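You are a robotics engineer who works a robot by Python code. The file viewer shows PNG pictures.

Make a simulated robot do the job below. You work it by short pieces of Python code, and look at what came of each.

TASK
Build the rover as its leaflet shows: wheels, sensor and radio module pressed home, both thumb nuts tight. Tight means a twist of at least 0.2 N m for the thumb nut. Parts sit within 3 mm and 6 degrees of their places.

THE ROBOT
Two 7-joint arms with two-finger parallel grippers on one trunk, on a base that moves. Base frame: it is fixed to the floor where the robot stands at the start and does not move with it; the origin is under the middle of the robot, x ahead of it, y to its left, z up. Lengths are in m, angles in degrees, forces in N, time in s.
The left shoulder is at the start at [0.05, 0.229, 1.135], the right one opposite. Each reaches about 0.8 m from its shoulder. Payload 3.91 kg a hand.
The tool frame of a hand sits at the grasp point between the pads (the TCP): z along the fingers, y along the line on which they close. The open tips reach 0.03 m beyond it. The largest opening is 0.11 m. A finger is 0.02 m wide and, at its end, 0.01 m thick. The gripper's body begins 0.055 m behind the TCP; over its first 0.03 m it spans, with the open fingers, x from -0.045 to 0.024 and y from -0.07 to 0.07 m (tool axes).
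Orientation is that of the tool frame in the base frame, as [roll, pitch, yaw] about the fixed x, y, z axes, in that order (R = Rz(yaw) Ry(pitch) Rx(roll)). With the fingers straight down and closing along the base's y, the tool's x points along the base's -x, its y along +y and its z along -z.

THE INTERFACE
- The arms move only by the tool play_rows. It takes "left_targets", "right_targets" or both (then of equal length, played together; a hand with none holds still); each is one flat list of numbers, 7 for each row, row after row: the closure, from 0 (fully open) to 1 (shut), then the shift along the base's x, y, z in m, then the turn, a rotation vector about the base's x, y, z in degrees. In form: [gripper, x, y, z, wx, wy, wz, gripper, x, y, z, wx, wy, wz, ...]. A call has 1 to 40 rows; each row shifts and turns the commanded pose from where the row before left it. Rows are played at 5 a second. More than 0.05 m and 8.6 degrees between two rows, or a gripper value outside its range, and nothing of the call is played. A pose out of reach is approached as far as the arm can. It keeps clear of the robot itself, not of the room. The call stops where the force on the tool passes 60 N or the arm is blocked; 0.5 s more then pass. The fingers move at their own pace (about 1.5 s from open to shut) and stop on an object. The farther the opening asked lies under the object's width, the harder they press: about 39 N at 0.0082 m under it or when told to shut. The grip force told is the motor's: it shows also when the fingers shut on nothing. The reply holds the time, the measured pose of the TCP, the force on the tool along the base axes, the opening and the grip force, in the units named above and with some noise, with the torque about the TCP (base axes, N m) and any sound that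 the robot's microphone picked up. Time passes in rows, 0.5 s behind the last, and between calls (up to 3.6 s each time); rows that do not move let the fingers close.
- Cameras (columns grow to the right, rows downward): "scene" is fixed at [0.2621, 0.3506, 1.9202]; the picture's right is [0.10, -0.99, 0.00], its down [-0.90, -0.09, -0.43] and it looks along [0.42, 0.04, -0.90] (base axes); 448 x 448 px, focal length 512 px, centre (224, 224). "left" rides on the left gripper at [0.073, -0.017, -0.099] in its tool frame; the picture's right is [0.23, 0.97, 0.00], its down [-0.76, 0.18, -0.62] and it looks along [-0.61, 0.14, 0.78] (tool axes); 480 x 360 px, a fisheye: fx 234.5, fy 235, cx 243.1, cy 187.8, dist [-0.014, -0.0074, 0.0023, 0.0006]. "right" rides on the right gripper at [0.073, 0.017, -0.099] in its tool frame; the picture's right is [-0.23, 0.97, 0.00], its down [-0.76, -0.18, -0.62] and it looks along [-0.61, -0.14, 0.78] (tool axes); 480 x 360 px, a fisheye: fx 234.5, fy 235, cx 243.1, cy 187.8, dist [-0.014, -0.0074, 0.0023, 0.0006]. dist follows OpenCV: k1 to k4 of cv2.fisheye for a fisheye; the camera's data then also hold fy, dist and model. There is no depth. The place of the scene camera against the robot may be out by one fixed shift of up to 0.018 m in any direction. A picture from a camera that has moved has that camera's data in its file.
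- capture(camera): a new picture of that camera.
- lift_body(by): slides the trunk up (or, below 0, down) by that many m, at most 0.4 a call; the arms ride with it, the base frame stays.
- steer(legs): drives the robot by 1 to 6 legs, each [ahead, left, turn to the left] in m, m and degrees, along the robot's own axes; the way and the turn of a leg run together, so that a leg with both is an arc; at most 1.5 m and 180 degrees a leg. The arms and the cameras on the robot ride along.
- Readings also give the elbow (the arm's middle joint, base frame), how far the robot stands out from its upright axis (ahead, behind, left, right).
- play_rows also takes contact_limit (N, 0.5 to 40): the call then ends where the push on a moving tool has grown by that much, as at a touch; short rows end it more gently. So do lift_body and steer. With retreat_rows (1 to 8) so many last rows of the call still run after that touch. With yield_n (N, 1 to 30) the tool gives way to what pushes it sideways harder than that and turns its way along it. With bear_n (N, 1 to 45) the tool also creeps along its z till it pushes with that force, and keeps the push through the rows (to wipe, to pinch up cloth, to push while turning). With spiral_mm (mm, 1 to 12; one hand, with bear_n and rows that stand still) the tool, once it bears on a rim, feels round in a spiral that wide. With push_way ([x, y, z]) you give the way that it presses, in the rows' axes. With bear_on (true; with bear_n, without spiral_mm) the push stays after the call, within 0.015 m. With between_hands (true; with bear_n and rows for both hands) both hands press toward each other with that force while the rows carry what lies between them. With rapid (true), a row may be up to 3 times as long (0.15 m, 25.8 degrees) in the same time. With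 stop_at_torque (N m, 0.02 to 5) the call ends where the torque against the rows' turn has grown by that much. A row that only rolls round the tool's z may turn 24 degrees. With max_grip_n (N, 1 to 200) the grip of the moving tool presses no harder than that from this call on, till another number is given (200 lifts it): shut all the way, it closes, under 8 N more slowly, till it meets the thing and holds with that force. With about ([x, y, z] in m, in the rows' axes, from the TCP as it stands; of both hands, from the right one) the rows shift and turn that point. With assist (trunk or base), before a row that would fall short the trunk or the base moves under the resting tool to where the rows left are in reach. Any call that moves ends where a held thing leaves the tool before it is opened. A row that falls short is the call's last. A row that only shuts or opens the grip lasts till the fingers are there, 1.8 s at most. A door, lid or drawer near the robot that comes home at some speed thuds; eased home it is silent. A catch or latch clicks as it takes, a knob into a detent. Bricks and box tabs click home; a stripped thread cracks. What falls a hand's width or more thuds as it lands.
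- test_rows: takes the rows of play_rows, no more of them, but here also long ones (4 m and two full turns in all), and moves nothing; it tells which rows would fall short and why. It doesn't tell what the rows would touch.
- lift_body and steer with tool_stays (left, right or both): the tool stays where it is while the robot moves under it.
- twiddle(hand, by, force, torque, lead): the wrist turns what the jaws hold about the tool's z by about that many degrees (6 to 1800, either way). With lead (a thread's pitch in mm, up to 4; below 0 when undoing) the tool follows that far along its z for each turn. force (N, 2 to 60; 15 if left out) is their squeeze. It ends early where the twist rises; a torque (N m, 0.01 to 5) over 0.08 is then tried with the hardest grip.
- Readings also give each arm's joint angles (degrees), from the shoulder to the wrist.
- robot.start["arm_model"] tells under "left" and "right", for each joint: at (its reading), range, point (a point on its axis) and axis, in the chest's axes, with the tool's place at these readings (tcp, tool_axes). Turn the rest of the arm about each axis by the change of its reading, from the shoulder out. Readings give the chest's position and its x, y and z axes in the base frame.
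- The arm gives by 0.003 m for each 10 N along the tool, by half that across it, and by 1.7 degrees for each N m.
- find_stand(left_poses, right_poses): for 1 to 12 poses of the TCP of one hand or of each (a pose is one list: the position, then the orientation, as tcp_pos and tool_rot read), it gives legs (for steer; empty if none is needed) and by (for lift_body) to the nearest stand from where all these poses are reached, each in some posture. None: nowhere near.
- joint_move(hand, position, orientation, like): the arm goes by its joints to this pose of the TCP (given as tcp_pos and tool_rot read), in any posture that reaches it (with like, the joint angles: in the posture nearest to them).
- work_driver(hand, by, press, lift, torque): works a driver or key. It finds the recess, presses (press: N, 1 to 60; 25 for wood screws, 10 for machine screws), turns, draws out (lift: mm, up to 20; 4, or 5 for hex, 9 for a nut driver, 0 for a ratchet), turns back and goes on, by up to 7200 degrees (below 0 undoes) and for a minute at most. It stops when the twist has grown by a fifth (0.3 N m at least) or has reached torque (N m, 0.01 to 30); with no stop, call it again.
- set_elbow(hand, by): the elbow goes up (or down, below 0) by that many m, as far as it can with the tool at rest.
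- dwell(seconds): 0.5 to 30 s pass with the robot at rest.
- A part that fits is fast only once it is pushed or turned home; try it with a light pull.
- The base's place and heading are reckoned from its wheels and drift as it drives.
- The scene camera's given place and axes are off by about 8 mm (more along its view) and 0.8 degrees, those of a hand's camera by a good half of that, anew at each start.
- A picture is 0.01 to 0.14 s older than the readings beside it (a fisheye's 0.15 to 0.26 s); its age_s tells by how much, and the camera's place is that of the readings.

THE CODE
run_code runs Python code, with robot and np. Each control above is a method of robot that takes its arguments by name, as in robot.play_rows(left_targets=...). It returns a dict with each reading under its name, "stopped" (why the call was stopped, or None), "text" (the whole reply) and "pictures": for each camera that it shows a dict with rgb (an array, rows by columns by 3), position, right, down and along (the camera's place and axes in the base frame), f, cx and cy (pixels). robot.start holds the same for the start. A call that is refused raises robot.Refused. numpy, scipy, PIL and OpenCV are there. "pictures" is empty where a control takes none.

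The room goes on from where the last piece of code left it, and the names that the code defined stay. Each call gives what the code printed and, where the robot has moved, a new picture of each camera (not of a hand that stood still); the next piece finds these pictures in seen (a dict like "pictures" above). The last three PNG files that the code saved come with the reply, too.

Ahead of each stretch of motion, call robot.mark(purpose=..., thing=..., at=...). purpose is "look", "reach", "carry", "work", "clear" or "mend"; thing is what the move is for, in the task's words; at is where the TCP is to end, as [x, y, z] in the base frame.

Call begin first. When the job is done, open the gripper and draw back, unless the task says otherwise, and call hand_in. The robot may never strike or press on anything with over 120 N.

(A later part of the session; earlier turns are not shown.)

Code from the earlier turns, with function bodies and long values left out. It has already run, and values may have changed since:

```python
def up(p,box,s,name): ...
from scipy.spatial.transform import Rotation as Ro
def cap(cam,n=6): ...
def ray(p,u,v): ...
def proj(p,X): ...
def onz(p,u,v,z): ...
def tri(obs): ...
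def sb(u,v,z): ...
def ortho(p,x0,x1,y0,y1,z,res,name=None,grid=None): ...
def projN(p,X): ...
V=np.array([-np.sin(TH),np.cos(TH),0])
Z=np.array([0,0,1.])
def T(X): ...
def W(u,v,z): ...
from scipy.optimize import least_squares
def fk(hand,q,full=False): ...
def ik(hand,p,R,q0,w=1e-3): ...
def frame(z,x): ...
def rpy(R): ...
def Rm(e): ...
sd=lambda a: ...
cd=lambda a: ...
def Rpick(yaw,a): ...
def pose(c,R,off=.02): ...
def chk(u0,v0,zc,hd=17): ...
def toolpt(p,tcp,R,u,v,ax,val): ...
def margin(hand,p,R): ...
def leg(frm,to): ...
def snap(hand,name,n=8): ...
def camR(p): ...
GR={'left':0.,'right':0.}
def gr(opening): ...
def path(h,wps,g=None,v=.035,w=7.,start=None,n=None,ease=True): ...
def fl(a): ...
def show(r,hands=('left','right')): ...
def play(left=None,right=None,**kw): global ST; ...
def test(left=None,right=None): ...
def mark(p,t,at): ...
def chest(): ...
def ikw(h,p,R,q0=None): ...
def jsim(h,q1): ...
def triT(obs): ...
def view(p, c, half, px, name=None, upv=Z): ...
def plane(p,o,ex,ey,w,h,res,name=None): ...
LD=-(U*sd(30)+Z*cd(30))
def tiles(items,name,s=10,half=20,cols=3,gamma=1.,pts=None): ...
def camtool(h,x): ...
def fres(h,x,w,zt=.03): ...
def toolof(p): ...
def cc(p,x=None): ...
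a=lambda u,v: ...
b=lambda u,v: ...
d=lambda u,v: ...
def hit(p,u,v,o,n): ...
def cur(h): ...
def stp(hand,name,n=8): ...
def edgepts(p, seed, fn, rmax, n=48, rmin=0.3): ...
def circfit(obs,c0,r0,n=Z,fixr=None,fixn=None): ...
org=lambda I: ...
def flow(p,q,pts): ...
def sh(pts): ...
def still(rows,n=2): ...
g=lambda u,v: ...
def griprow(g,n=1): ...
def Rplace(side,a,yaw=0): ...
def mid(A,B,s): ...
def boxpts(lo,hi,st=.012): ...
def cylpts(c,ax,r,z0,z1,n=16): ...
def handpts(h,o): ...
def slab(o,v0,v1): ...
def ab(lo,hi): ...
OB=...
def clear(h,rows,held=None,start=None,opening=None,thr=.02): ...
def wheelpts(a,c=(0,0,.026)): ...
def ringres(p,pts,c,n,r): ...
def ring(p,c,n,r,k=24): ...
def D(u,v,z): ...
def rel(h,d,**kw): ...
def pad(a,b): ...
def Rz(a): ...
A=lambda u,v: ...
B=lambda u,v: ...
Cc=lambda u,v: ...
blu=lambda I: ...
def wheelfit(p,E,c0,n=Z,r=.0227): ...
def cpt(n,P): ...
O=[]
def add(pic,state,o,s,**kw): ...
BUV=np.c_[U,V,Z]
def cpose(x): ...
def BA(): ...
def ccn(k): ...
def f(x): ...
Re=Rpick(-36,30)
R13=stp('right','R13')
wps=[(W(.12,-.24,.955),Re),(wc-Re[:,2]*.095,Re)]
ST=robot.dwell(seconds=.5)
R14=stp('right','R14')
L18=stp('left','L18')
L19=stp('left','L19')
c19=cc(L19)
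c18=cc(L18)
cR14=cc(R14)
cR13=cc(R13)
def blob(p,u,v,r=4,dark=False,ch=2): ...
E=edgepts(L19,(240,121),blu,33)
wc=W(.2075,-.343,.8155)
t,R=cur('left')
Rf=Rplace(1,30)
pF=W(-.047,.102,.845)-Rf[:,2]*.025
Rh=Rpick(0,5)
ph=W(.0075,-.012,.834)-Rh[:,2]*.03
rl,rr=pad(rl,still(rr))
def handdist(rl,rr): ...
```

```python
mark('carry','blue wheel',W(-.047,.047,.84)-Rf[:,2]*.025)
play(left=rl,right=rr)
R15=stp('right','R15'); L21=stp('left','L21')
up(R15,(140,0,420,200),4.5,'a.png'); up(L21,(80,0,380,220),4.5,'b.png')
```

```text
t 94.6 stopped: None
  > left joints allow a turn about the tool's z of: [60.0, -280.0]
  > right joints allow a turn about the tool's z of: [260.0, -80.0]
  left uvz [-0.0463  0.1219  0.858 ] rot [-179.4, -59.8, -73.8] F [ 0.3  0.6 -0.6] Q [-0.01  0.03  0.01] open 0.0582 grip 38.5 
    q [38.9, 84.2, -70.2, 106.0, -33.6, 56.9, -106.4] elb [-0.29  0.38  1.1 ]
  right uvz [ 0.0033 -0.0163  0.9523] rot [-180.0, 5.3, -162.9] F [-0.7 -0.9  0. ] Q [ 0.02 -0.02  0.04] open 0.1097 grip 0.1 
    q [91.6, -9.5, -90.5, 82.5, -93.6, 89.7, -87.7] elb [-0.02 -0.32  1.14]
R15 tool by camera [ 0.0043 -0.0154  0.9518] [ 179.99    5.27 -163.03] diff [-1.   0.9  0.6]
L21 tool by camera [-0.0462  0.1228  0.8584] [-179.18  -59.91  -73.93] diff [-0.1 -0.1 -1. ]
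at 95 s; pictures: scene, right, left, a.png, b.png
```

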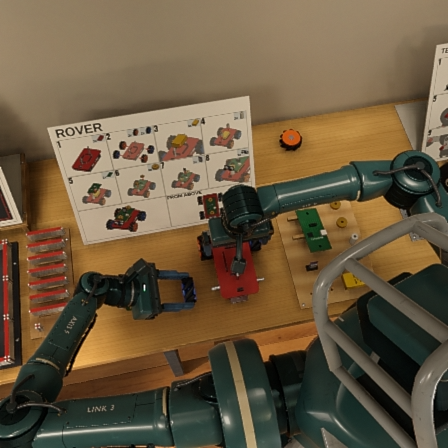

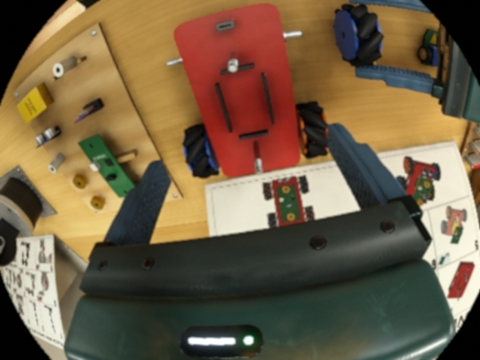

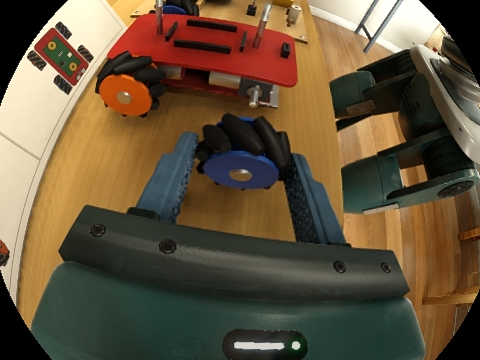

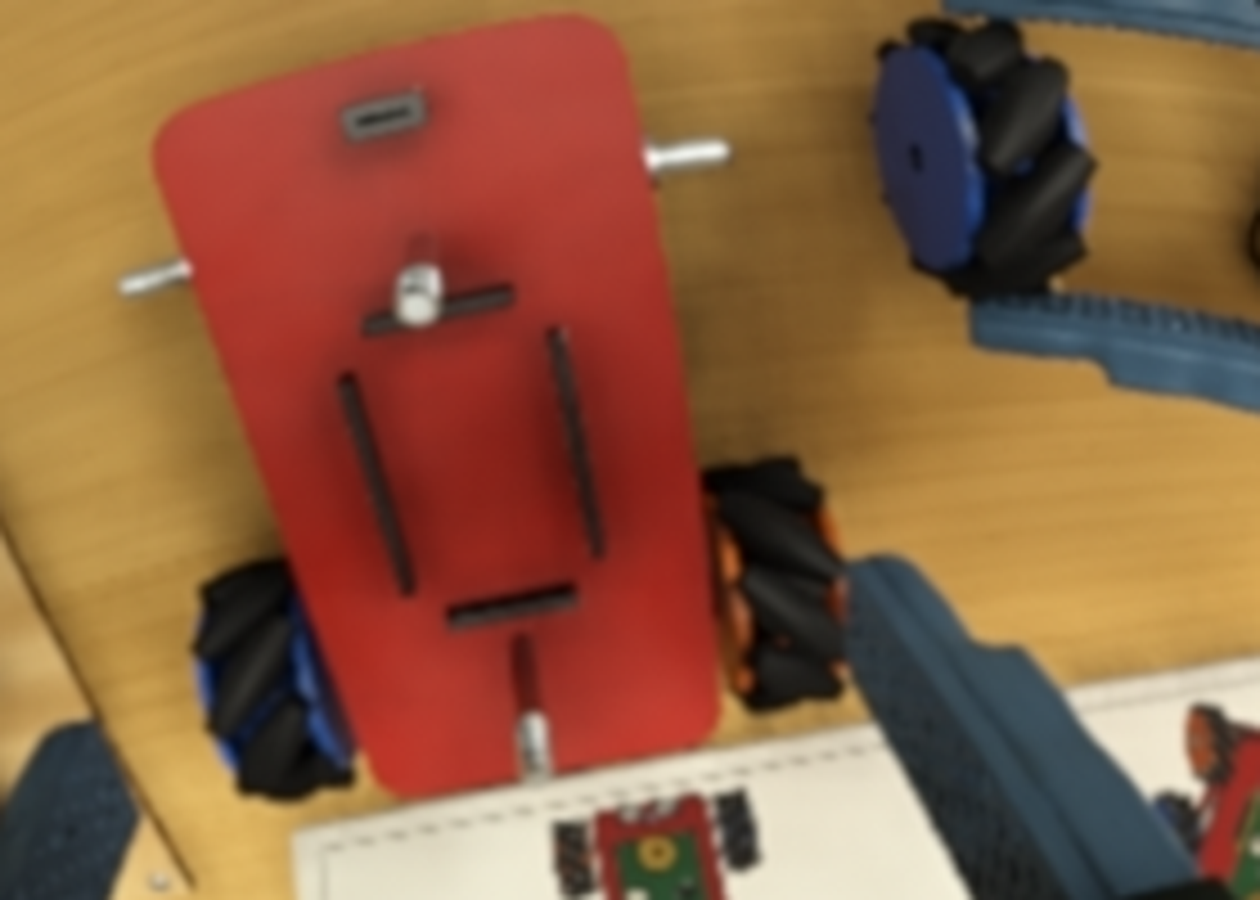

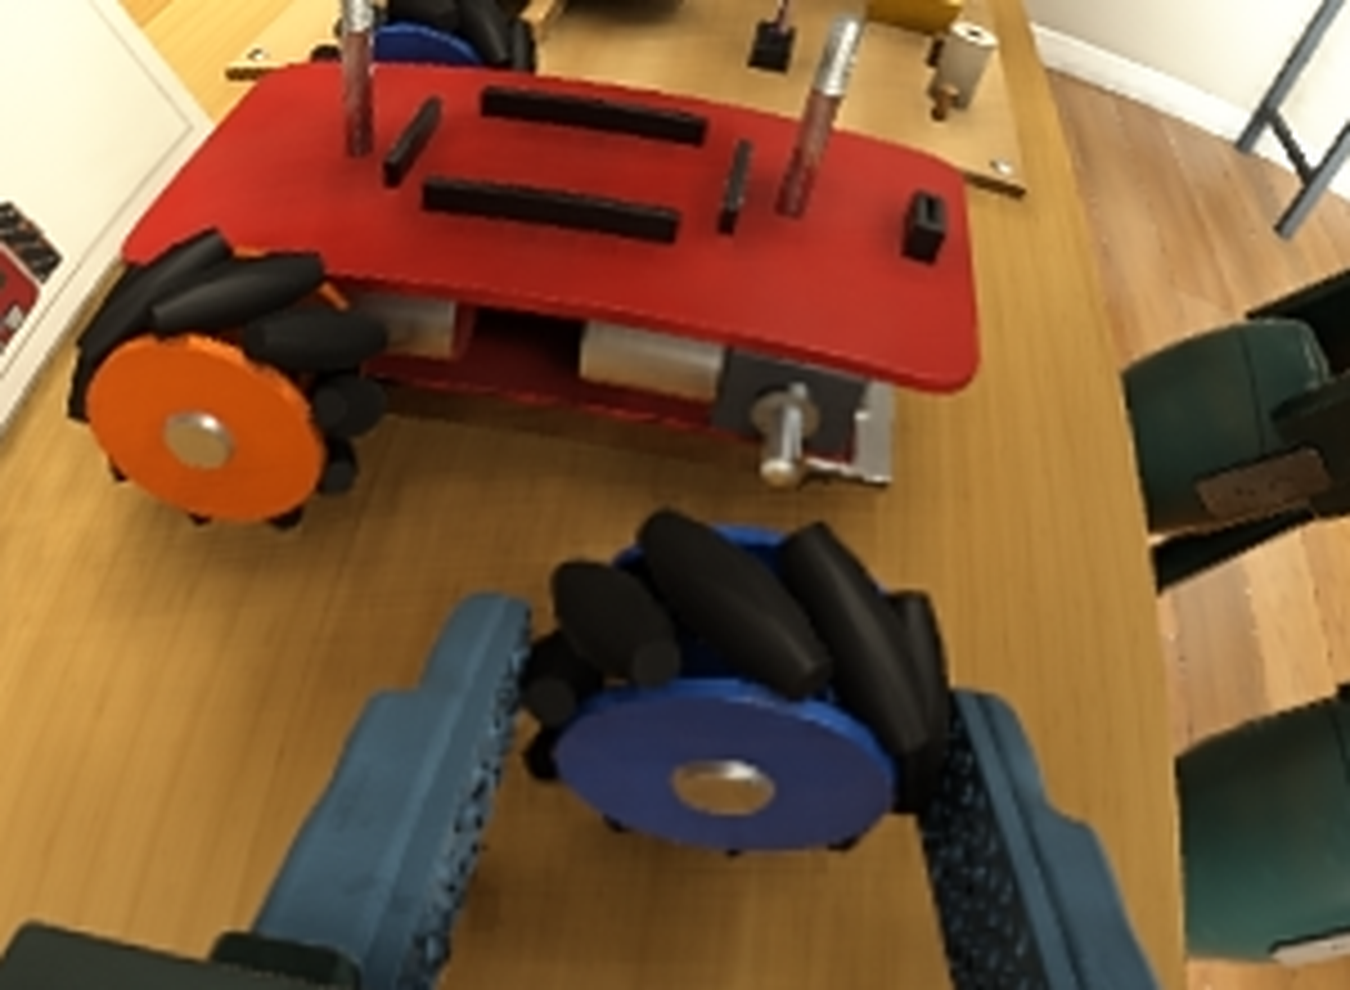

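```python
O=[o for o in O if not (o[0]=='R5' and o[2] in('lw_NL','lw_NR'))]
add('R15',5,(140,0),4.5,ax_NL=(731,151),ax_NR=(121,289),so_=(384,117),st_N=(416,305),st_F=(535,771),sw_NR=(362,329),sw_NL=(514,293),lw_NR=(346,376),lw_FR=(408,596),lw_NL=(556,329),lw_FL=(598,558),sw_FR=(447,622),sw_FL=(579,599),sFLb=(160,882))
add('R15',5,(0,0),1,sNLb=blob(R15,94,33,4),sp2b=blob(R15,58.3,70,3,True))
add('L21',5,(80,0),4.5,ax_NL=(779,475),co_NL=(785,416),so_=(929,207),st_N=(848,24),sb_N=(792,209),sb_F=(358,148),lw_FL=(425,181),lw_NL=(680,215),lw_FR=(483,90),lw_NR=(708,120),sw_FL=(389,165),sw_FR=(435,99),sw_NL=(730,208),sw_NR=(746,142),sFLb=(256,56),sNLb=(1003,168),sp2b=(973,35))
cal,CP,SS,XS,NN=BA(); CAL={k:v.copy() for k,v in cal.items()}
print(cal);print({k:round(float(v),1) for k,v in CP.items()});print(SS[5],NN['R15'],NN['L21']);print({k:T(v) for k,v in XS.items()})
def borefit(ch,co,E,a,uvb,uvc):
    def f(x):
        c=x[:3]/1000; r=x[3]/1000; n=ch['R']@np.array([sd(x[5])*cd(x[6]),sd(x[6]),cd(x[5])*cd(x[6])])
        return np.r_[ringres(ch,E[E[:,1]>174],c,n,r),ringres(ch,E[E[:,1]<160],c+n*.002,n,r),2*(proj(co,c+n*x[4]/1000)-uvb),proj(ch,c-n*.0014)-uvc,(x[4]-25)/.3,(x[5]-a)/1,x[6]/.5,(x[3]-22.9)/.4]
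    s=least_squares(f,np.r_[(ch['t']+ch['R']@[-.007,0,.014])*1000,22.7,25,a,0],loss='soft_l1',f_scale=.4); x=s.x; print(x[3:],np.median(abs(s.fun)),s.fun[-8:-4])
    n=ch['R']@np.array([sd(x[5])*cd(x[6]),sd(x[6]),cd(x[5])*cd(x[6])]); b_=(x[:3]+n*x[4])/1000; print('bore',T(b_),'tool',ch['R'].T@(b_-ch['t']),'n',BUV.T@n); return b_,n
cl=ccn('L21');cr=ccn('R15'); oc,Rch=cpose(SS[5]); tip=oc+Rch@cpt('ax_NL',CP); print('axle',T(tip),'centre',T(oc))
bore,n=borefit(cl,cr,edgepts(L21,(241,170),blu,46),30,(140+916/4.5,157/4.5),(80+722/4.5,791/4.5))
```

```text
rms 0.42008878877279165 [('R10', 'ax_NR', array([0.2, 1.7])), ('R10', 'sb_F', array([0.8, 1.1])), ('R10', 'lw_NR', array([-1.2,  0.4])), ('L14', 'ax_NL', array([0.3, 1.8])), ('L14', 'co_NL', array([0.3, 1.1])), ('L14', 'sb_N', array([ 0.5, -1.5])), ('L14', 'so_', array([-1.6, -1.2])), ('L9', 'ax_FL', array([ 0.1, -1.3])), ('L10', 'lw_FL', array([-1.6, -0.1]))] [0.0559 0.0648]
sd [0.54 0.51 0.67 0.16 0.19 0.12 0.46 0.46 0.67 0.13 0.12 0.15]
{'left': array([0.0878, 1.1168, 0.2249, 0.1546, 0.3835, 0.3585]), 'right': array([-0.6484, -0.875 ,  0.0344,  0.0354,  0.1461,  0.188 ])}
{'aU': 49.4, 'aV': 59.1, 'cV': 45.0, 'aZ': 14.8, 'sU': 43.4, 'sH': 43.9, 'lU': 23.4, 'lV': 19.1, 'wH': 5.3, 'eU': 32.1, 'eV': 13.4, 'kU': 68.8, 'kH': 8.2}
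[-2.8478  0.6424  1.7521  0.2426  0.1015 -0.3915] [-0.5166  0.2161  0.1096  0.0014  0.0051  0.0066] [ 0.5166 -0.2161 -0.1096  0.0203  0.023   0.0076]
{'lf': array([ 0.1282, -0.0982,  0.8042]), 'pNL': array([-0.0766,  0.0092,  0.8036]), 'pNR': array([-0.0762, -0.0315,  0.8006]), 'sFL': array([ 0.1367, -0.1477,  0.8058]), 'sFLb': array([ 0.1357, -0.1467,  0.8054]), 'sNL': array([-0.1131, -0.1483,  0.8057]), 'sNLb': array([-0.1149, -0.1464,  0.8059]), 'sNR': array([-0.113 , -0.3188,  0.8054]), 'sp1': array([ 0.0128, -0.3007,  0.8341]), 'sp2': array([-0.0962, -0.1905,  0.8348]), 'sp2b': array([-0.0981, -0.19  ,  0.8342])}
axle [-0.0488  0.0492  0.8403] centre [ 0.0002 -0.0104  0.8548]
[22.9006 25.0229 28.7426 -0.1074] 0.26538247103149437 [ 0.1091 -1.3908  0.045   0.3509]
bore [-0.0457  0.0853  0.8448] tool [ 0.007  -0.0001  0.0389] n [-0.0017 -0.9997 -0.0239]
at 95 s; pictures: none, as the robot has not moved
```

```python
Rh=Rpick(-.4,5); ph=W(.0052,-.0104,.834)-Rh[:,2]*.03
rr=np.vstack([path('right',[(ph+Z*.04,Rh),(ph,Rh)],v=.02,start=(cr['t'],cr['R'])),griprow(1,3)])
rl=rel('left',D(-.0031,-.023,-.0045),v=.01)
rl,rr=pad(rl,rr); mark('reach','rover chassis',ph)
play(left=rl,right=rr)
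R16=stp('right','R16'); L22=stp('left','L22')
up(R16,(100,0,440,240),4,'a.png'); up(L22,(80,0,380,220),4.5,'b.png')
```

```text
t 97.5 stopped: None
  > left joints allow a turn about the tool's z of: [70.0, -280.0]
  > right joints allow a turn about the tool's z of: [280.0, -80.0]
  left uvz [-0.0503  0.1005  0.8535] rot [-179.4, -59.8, -73.9] F [-0.6  0.1 -0.1] Q [0.02 0.02 0.01] open 0.0582 grip 39.2 
    q [38.4, 82.9, -70.5, 109.2, -35.7, 52.9, -103.9] elb [-0.29  0.38  1.1 ]
  right uvz [ 0.0041 -0.0093  0.8651] rot [-179.9, 4.7, -163.5] F [ 0.2 -1.7 -0.2] Q [ 0.04 -0.02 -0.02] open 0.0835 grip 38.9 
    q [83.7, -11.4, -98.2, 78.3, -99.5, 82.2, -87.9] elb [-0.02 -0.3   1.1 ]
R16 tool by camera [ 0.0042 -0.0086  0.8662] [-179.87    4.67 -163.5 ] diff [-0.2  0.7 -1.1]
L22 tool by camera [-0.0505  0.1015  0.8534] [-179.44  -59.8   -73.89] diff [-0.6  0.2 -0.8]
at 98 s; pictures: scene, right, left, a.png, b.png
```

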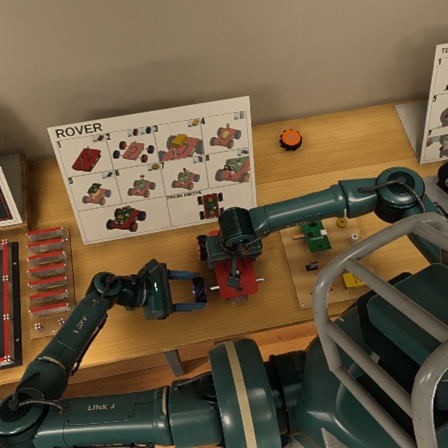

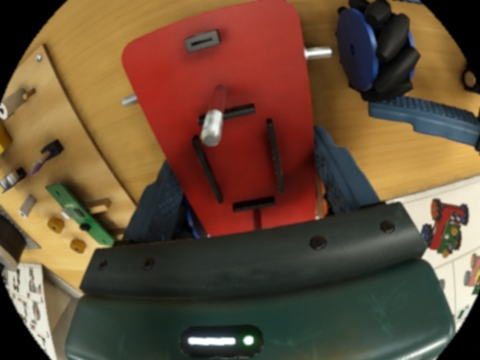

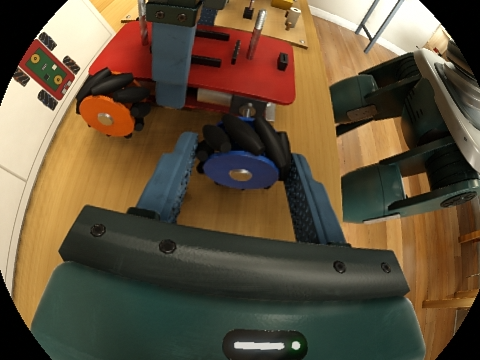

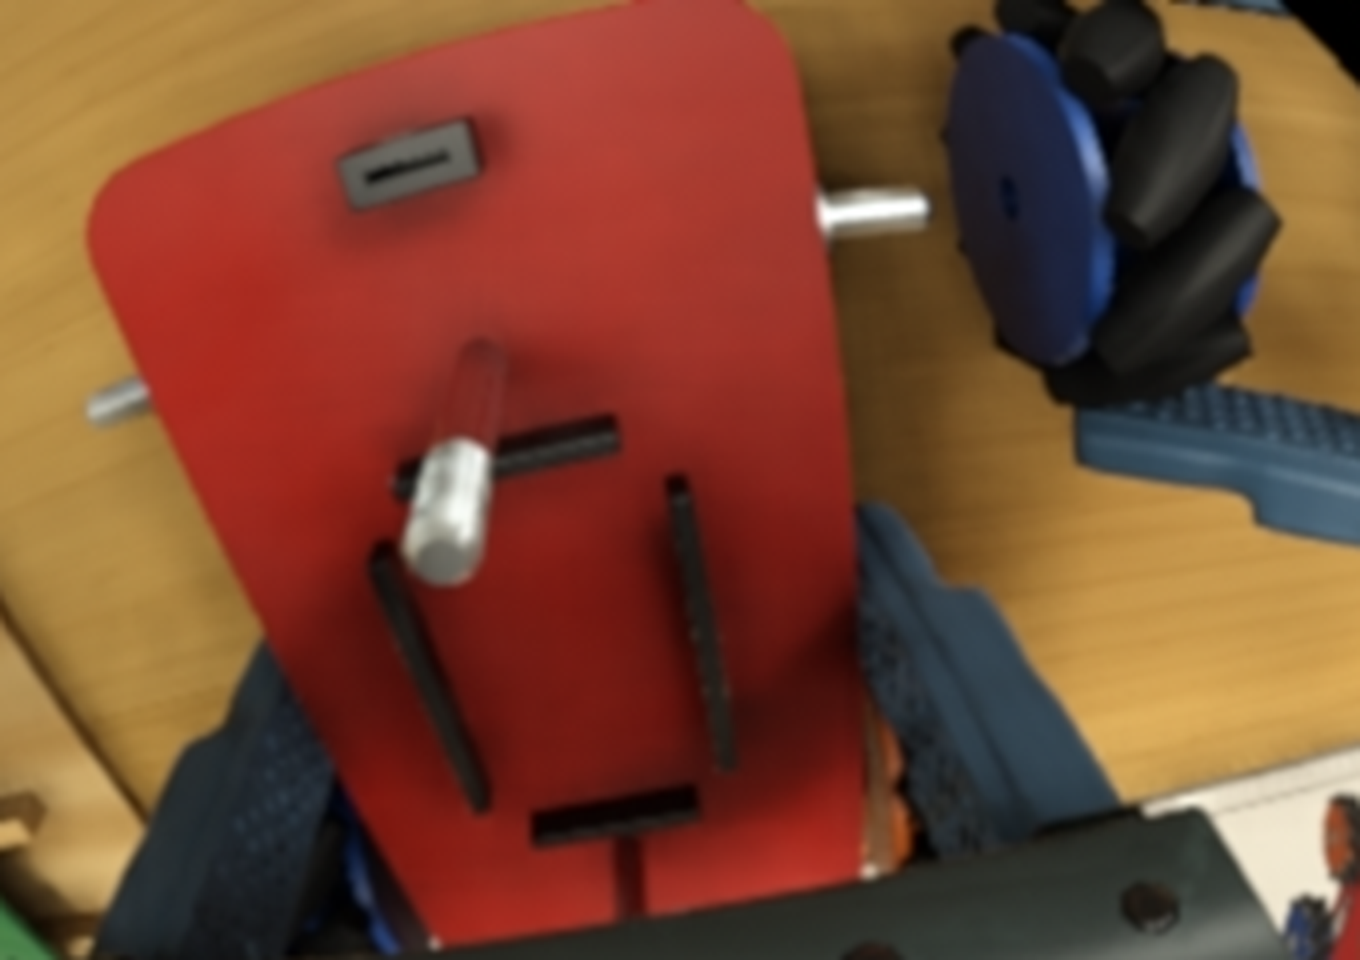

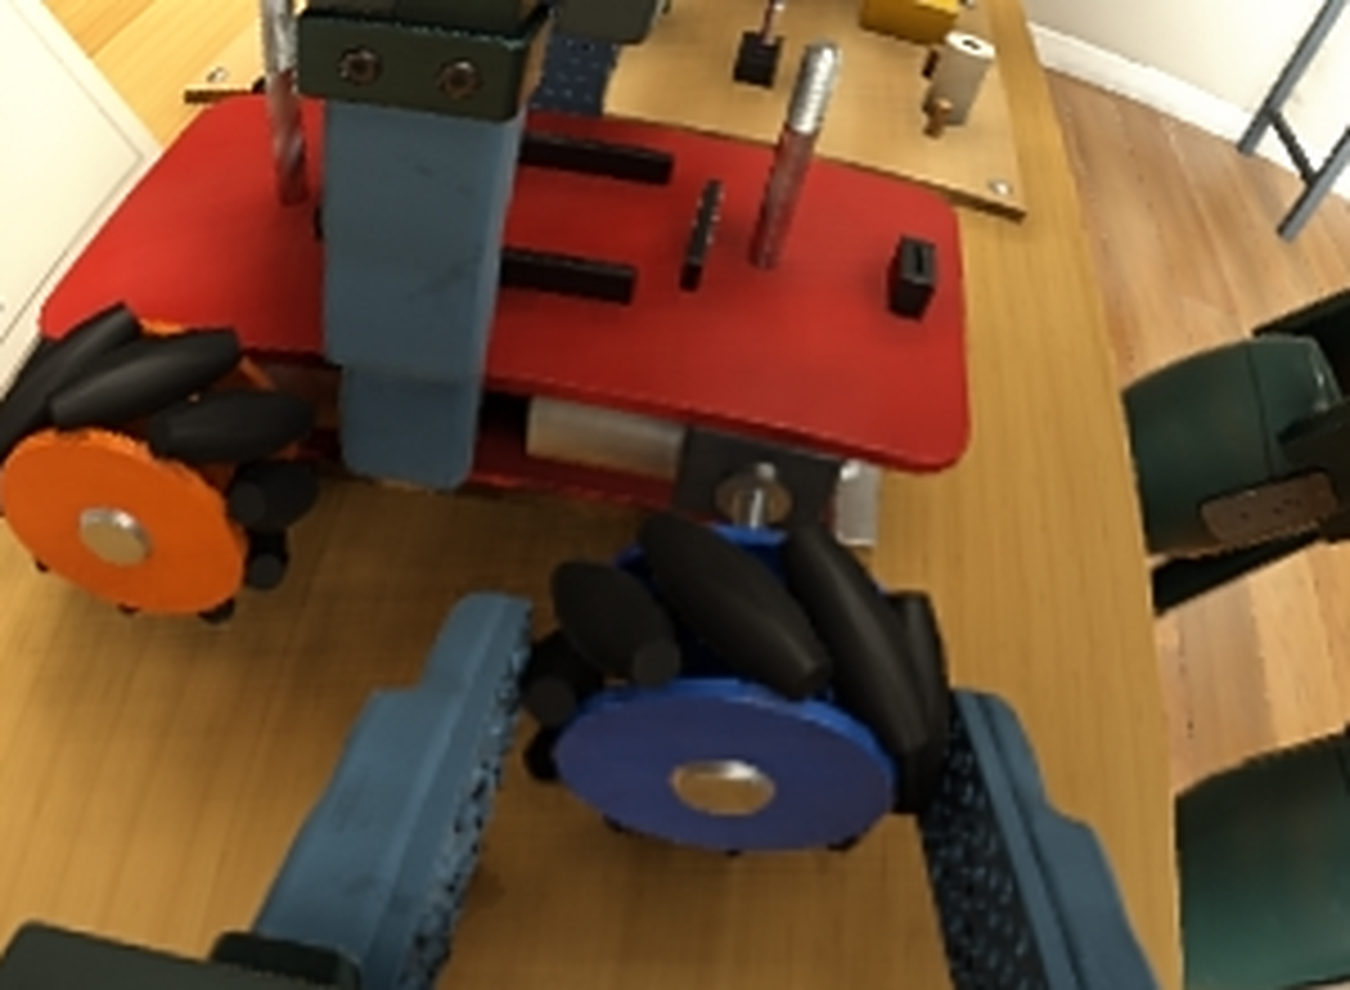

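```python
add('R16',6,(100,0),4,ax_NL=(926,208),ax_NR=(92,413),so_=(408,166),st_N=(438,556),sb_N=(484,356),sw_NR=(393,490),sw_NL=(620,441),lw_NR=(380,563),lw_FR=(480,812),lw_NL=(679,495),lw_FL=(726,771),sw_FR=(532,841),sw_FL=(700,812))
add('R16',6,(0,0),1,sNLb=blob(R16,38.6,57.5,5),sp2b=blob(R16,2.5+1,108.5,3,True))
O=[o for o in O if not (o[0]=='R16' and o[2]=='sp2b')]
add('L22',6,(80,0),4.5,co_NL=(754,497),so_=(918,258),st_N=(823,52),sb_N=(766,259),sb_F=(290,195),lw_NL=(637,270),lw_NR=(675,157),sw_NL=(693,262),sw_NR=(717,182),sFLb=(218,76),sNLb=(1001,188),sp2b=(970,45))
cal,CP,SS,XS,NN=BA(); CAL={k:v.copy() for k,v in cal.items()}
print(cal);print({k:round(float(v),1) for k,v in CP.items()});print(SS[6],NN['R16'],NN['L22'])
cl=ccn('L22');cr=ccn('R16'); oc,Rch=cpose(SS[6]); tip=oc+Rch@cpt('ax_NL',CP); print('axle',T(tip),'centre',T(oc))
bore,n=borefit(cl,cr,edgepts(L22,(241,170),blu,46),30,(100+1009/4,198/4),(80+722/4.5,791/4.5))
print(T(onz(cr,100+1009/4,198/4,bore[2])),T(onz(cr,100+926/4,208/4,tip[2])))
```

```text
rms 0.4244349463461232 [('R10', 'ax_NR', array([0.2, 1.6])), ('R10', 'sb_F', array([1. , 1.3])), ('R10', 'lw_NR', array([-1.2,  0.3])), ('L14', 'ax_NL', array([0.2, 1.7])), ('L14', 'co_NL', array([0.2, 1.1])), ('L14', 'sb_N', array([ 0.4, -1.3])), ('L14', 'so_', array([-1.6, -1.1])), ('L9', 'ax_FL', array([ 0.1, -1.5])), ('L10', 'lw_FL', array([-1.5, -0.1])), ('R15', 'st_F', array([0.3, 1.1])), ('L22', 'sb_F', array([ 1.6, -0. ]))] [0.0703 0.179 ]
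sd [0.52 0.49 0.66 0.15 0.18 0.11 0.44 0.44 0.63 0.12 0.11 0.14]
{'left': array([0.1189, 1.0263, 0.2766, 0.14  , 0.3883, 0.34  ]), 'right': array([-0.5185, -0.7446,  0.1675,  0.0552,  0.122 ,  0.2168])}
{'aU': 49.4, 'aV': 59.1, 'cV': 45.0, 'aZ': 14.7, 'sU': 43.5, 'sH': 44.0, 'lU': 23.4, 'lV': 19.0, 'wH': 5.5, 'eU': 32.1, 'eV': 13.5, 'kU': 68.9, 'kH': 8.3}
[-2.9053  2.3534  0.2394  0.2702  0.2242 -0.7195] [-0.1547  0.1398 -0.0794 -0.0021 -0.0116 -0.0014] [ 1.1541 -0.1733  0.3086 -0.0315 -0.0125  0.0545]
axle [-0.0486  0.0511  0.8391] centre [ 0.0001 -0.0086  0.8532]
[23.0378 25.0601 28.4285 -0.1875] 0.2886779307908873 [ 0.1761 -1.0578 -0.1556  0.3977]
bore [-0.0494  0.0632  0.8389] tool [ 0.0062 -0.0002  0.0402] n [-0.0027 -0.9995 -0.0304]
[-0.0491  0.0631  0.8389] [-0.0486  0.0508  0.8391]
at 98 s; pictures: none, as the robot has not moved
```

```python
mark('work','blue wheel',cur('left')[0]-V*.026)
play(left=np.array([np.r_[1,D(.0006,-.008,0),0,0,0]]))
play(left=griprow(1,3),bear_n=25,spiral_mm=3,push_way=fl(-V)); show(ST,['right'])
R17=stp('right','R17'); L23=stp('left','L23')
```

```text
t 98.2 stopped: None
  > left joints allow a turn about the tool's z of: [70.0, -280.0]
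  left uvz [-0.0491  0.093   0.8543] rot [-179.5, -59.9, -73.8] F [ 0.2 -0.5 -0.5] Q [ 0.03  0.   -0.03] open 0.0582 grip 39.1 
    q [38.6, 82.1, -70.4, 109.9, -36.7, 51.9, -102.5] elb [-0.29  0.37  1.09]
t 102.6 stopped: stopped in row 3 (left hand): it sank and bears again, or is held from two sides; the commanded pose is now the measured one
  > left joints allow a turn about the tool's z of: [80.0, -270.0]
  > the left tool went since the first touch: [0.0059, -0.0193, -0.0009]
  > heard: snap
  > stopped in row 3 (left hand): it sank and bears again, or is held from two sides; the commanded pose is now the measured one
  left uvz [-0.0481  0.0645  0.8517] rot [179.4, -57.7, -71.0] F [-0.5  1.7 -1. ] Q [0.09 0.06 0.09] open 0.0583 grip 38.7 
    q [39.2, 80.5, -70.9, 114.5, -43.3, 45.9, -93.8] elb [-0.28  0.37  1.08]
t 102.6 stopped: stopped in row 3 (left hand): it sank and bears again, or is held from two sides; the commanded pose is now the measured one
  > left joints allow a turn about the tool's z of: [80.0, -270.0]
  > the left tool went since the first touch: [0.0059, -0.0193, -0.0009]
  > heard: snap
  > stopped in row 3 (left hand): it sank and bears again, or is held from two sides; the commanded pose is now the measured one
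  right uvz [ 0.0066 -0.0148  0.8654] rot [-179.3, 4.9, -162.0] F [-0.3 -0.2 -0.2] Q [ 0.12 -0.03 -0.01] open 0.0835 grip 39.4 
    q [84.0, -10.5, -98.4, 79.2, -99.4, 82.4, -89.3] elb [-0.02 -0.31  1.1 ]
R17 tool by camera [ 0.0061 -0.0148  0.8668] [-179.36    4.84 -162.  ] diff [ 0.3 -0.  -1.5]
L23 tool by camera [-0.0501  0.0638  0.8507] [179.55 -57.73 -71.11] diff [-0.5  1.9  1. ]
at 103 s; pictures: scene, right, left
```

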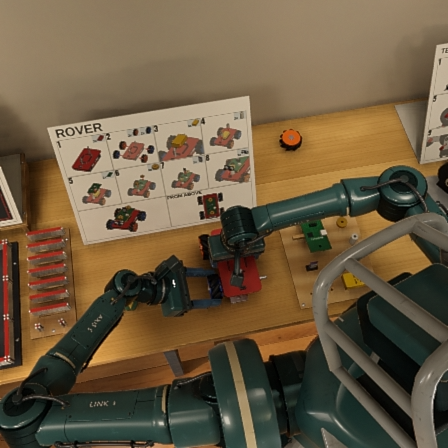

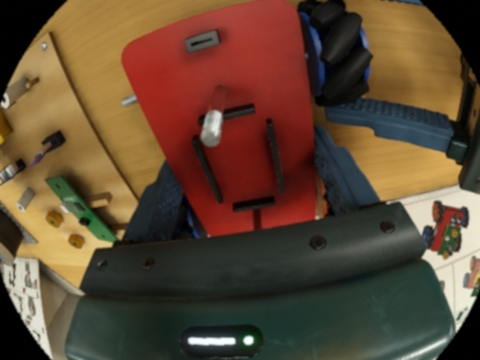

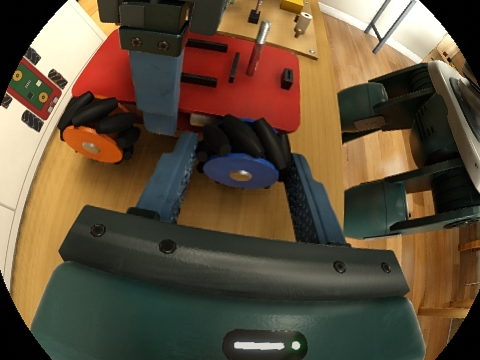

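```python
mark('work','blue wheel',cur('left')[0]+V*.003)
play(left=still(np.array([np.r_[1,V*.003,0,0,0]]*2))); show(ST,['right'])
L24=stp('left','L24'); fw=flow(L23,L24,[(287,78),(234,70),(92,147)]); print(fw)
if np.array(ST['left_wrist_force'])@V<-2.5 and abs(fw).max()<1.2:
    Rg=Rpick(6,40); wc=W(.311,-.232,.816); t,R=cur('right'); OB.pop('or1')
    OB['wFR']=ab([.02,-.087,.8],[.082,-.058,.87])
    wps=[(t+Z*.055,R),(t+D(.0,-.04,.1),R),(W(.09,-.2,.97),mid(R,Rg,.5)),(wc-Rg[:,2]*.10,Rg)]
    rr=np.vstack([griprow(gr(.1)),still(path('right',wps,g=gr(.1),v=.03))]); rr[8:,0]=gr(.08)
    tl,Rl=cur('left'); rl=np.vstack([griprow(1,5),path('left',[(W(-.048,.062,.852),Rz(-.8)@Rl)],v=.004)])
    rl,rr=pad(rl,rr); test(left=rl,right=rr); clear('right',rr)
    mark('reach','orange wheel',wc-Rg[:,2]*.025)
    play(left=rl,right=rr)
    R18=stp('right','R18'); L25=stp('left','L25')
    up(R18,(0,0,480,360),2.5,'a.png')
```

```text
t 103.4 stopped: None
  > left joints allow a turn about the tool's z of: [80.0, -270.0]
  left uvz [-0.0493  0.0684  0.8526] rot [179.5, -57.8, -71.4] F [ 0.8 -7.3 -0.7] Q [ 0.12  0.04 -0.03] open 0.0583 grip 38.7 
    q [39.1, 80.6, -70.7, 114.0, -42.7, 46.6, -94.6] elb [-0.28  0.37  1.08]
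t 103.4 stopped: None
  > left joints allow a turn about the tool's z of: [80.0, -270.0]
  right uvz [ 0.0054 -0.013   0.8661] rot [-179.5, 5.0, -162.4] F [0.4 5.2 0.2] Q [ 0.05 -0.01 -0.25] open 0.0835 grip 38.9 
    q [83.9, -10.8, -98.4, 78.9, -99.4, 82.3, -88.9] elb [-0.03 -0.31  1.1 ]
L24 tool by camera [-0.0502  0.0674  0.8522] [179.51 -57.75 -71.38] diff [0.2 1.  1. ]
[[-0.0858  0.0495]
 [ 0.0523 -0.0287]
 [-0.1733 -0.1331]]
every row is in reach
21 rows {('chassis', 'finger'): (0.0059, 1), ('wFR', 'finger'): (0.0012, 2)}
t 108.9 stopped: None
  > left joints allow a turn about the tool's z of: [80.0, -270.0]
  > right joints allow a turn about the tool's z of: [320.0, -80.0]
  left uvz [-0.0465  0.0659  0.8524] rot [179.4, -57.5, -71.6] F [ 1.4  0.4 -0.1] Q [ 0.12 -0.01  0.13] open 0.0583 grip 38.3 
    q [39.6, 79.9, -70.6, 113.8, -43.8, 47.0, -93.4] elb [-0.28  0.37  1.08]
  right uvz [ 0.249  -0.2412  0.8928] rot [-179.0, 39.8, -156.0] F [ 0.4  0.2 -0.1] Q [-0.    0.02 -0.02] open 0.0798 grip 0.1 
    q [85.6, 24.5, -101.1, 83.9, -131.1, 57.7, -110.6] elb [-0.03 -0.5   1.11]
R18 tool by camera [ 0.2483 -0.2406  0.8936] [-179.04   39.89 -156.01] diff [-0.1  0.7 -1. ]
L25 tool by camera [-0.0475  0.0648  0.8511] [179.45 -57.57 -71.68] diff [-0.6  1.1  1.5]
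at 109 s; pictures: scene, right, a.png
```

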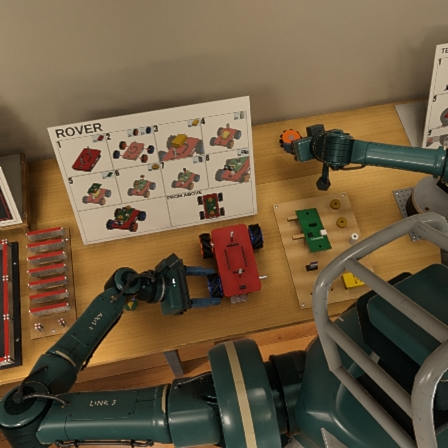

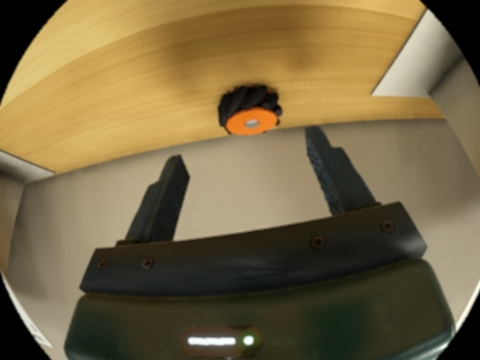

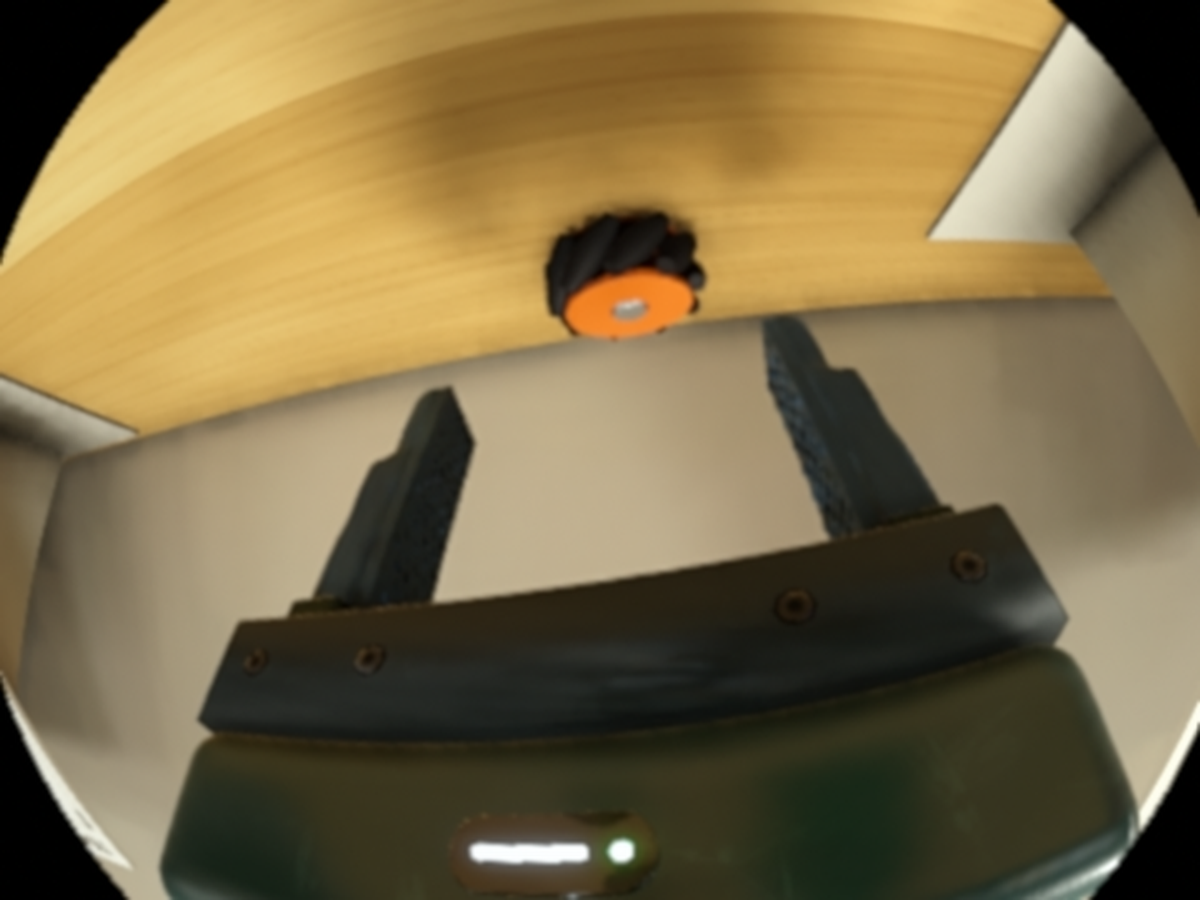

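```python
cR=cc(R18); E=edgepts(R18,(251.5,121.5),org,31); X,er=wheelfit(cR,E,onz(cR,251.5,121.5,.828),r=.0229); print(T(X),er,T(onz(cR,251.9,124.3,.829)))
X2,er=tri([(cR,251.9,124.3),(c19,372.8,169.6),(c18,255,162.6)]); print(T(X2),er)
wc=W(.311,T(X)[1],.816) if abs(T(X)[0]-.311)<.005 else None
rr=np.vstack([path('right',[(wc-Rg[:,2]*.025,Rg)],v=.016),griprow(1,3)]); clear('right',rr,opening=.08,thr=.04)
play(right=rr)
R19=stp('right','R19'); print(T(wc-Rg[:,2]*.025))
t,R=cur('right'); Ri=Rplace(-1,40); pI=W(-.047,-.126,.850)-Ri[:,2]*.025
wps=[(t+D(-.015,0,.04),R),(W(.18,-.225,.925),mid(R,Ri,.3)),(W(.02,-.17,.93),mid(R,Ri,.8)),(W(-.044,-.147,.895),Ri),(pI,Ri)]
rr=still(path('right',wps,v=.03)); test(right=rr); clear('right',rr,wheelpts(40),opening=.06,thr=.03)
```

```text
[ 0.3129 -0.2289  0.8268] 0.19605946863618562 [ 0.3094 -0.2291  0.829 ]
[ 0.3151 -0.2292  0.8239] [array([-0.7, -2. ]), array([ 0.6, -1.8]), array([-0.1,  2. ])]
10 rows {('table', 'finger'): (0.0047, 6), ('rest', 'cam'): (0.0294, 5), ('tray', 'cam'): (0.0368, 6)}
t 111.7 stopped: None
  > right joints allow a turn about the tool's z of: [320.0, -70.0]
  right uvz [ 0.2951 -0.2311  0.8331] rot [179.8, 40.2, -157.2] F [ 0.8 -0.2  0.2] Q [-0.02 -0.03  0.02] open 0.0578 grip 38.9 
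    q [78.9, 15.3, -101.8, 63.2, -130.5, 47.4, -116.1] elb [-0.02 -0.45  1.07]
R19 tool by camera [ 0.296  -0.2312  0.8345] [ 179.81   40.05 -157.28] diff [-1.5 -0.2 -0.5]
[ 0.295  -0.2306  0.8352]
every row is in reach
25 rows {('table', 'finger'): (0.0094, 0), ('table', 'held'): (0.0069, 0), ('tray', 'held'): (0.0141, 22), ('radio', 'finger'): (0.0282, 22), ('radio', 'body'): (0.0265, 24)}
at 112 s; pictures: scene, right
```

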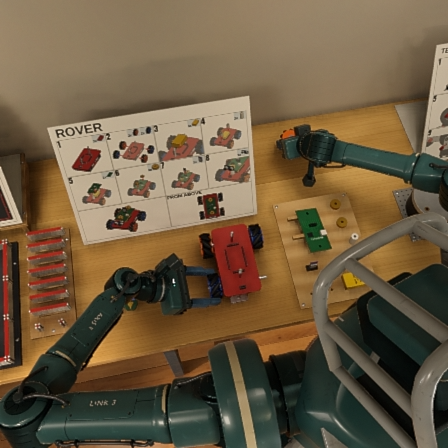

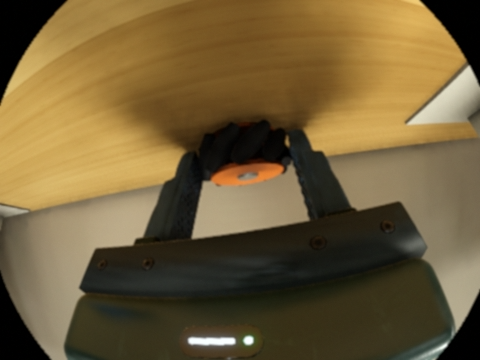

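```python
mark('carry','orange wheel',W(-.047,-.07,.84)-Ri[:,2]*.025)
play(right=rr)
R20=stp('right','R20'); L26=stp('left','L26')
up(R20,(130,0,430,220),4.5,'a.png'); up(L26,(60,0,360,220),4.5,'b.png')
```

```text
t 116.8 stopped: None
  > right joints allow a turn about the tool's z of: [220.0, -230.0]
  right uvz [-0.0465 -0.1436  0.8665] rot [179.9, -50.0, 107.0] F [0.3 0.6 0.5] Q [-0.01  0.01 -0.01] open 0.0578 grip 39.0 
    q [55.1, 42.3, -82.3, 122.7, -107.6, 41.2, -16.6] elb [-0.12 -0.58  1.  ]
R20 tool by camera [-0.0465 -0.1445  0.8654] [179.95 -49.95 106.92] diff [-1.4  0.1 -0. ]
L26 tool by camera [-0.0475  0.065   0.8511] [179.41 -57.65 -71.75] diff [-0.6  1.1  1.6]
at 117 s; pictures: scene, right, a.png, b.png
```

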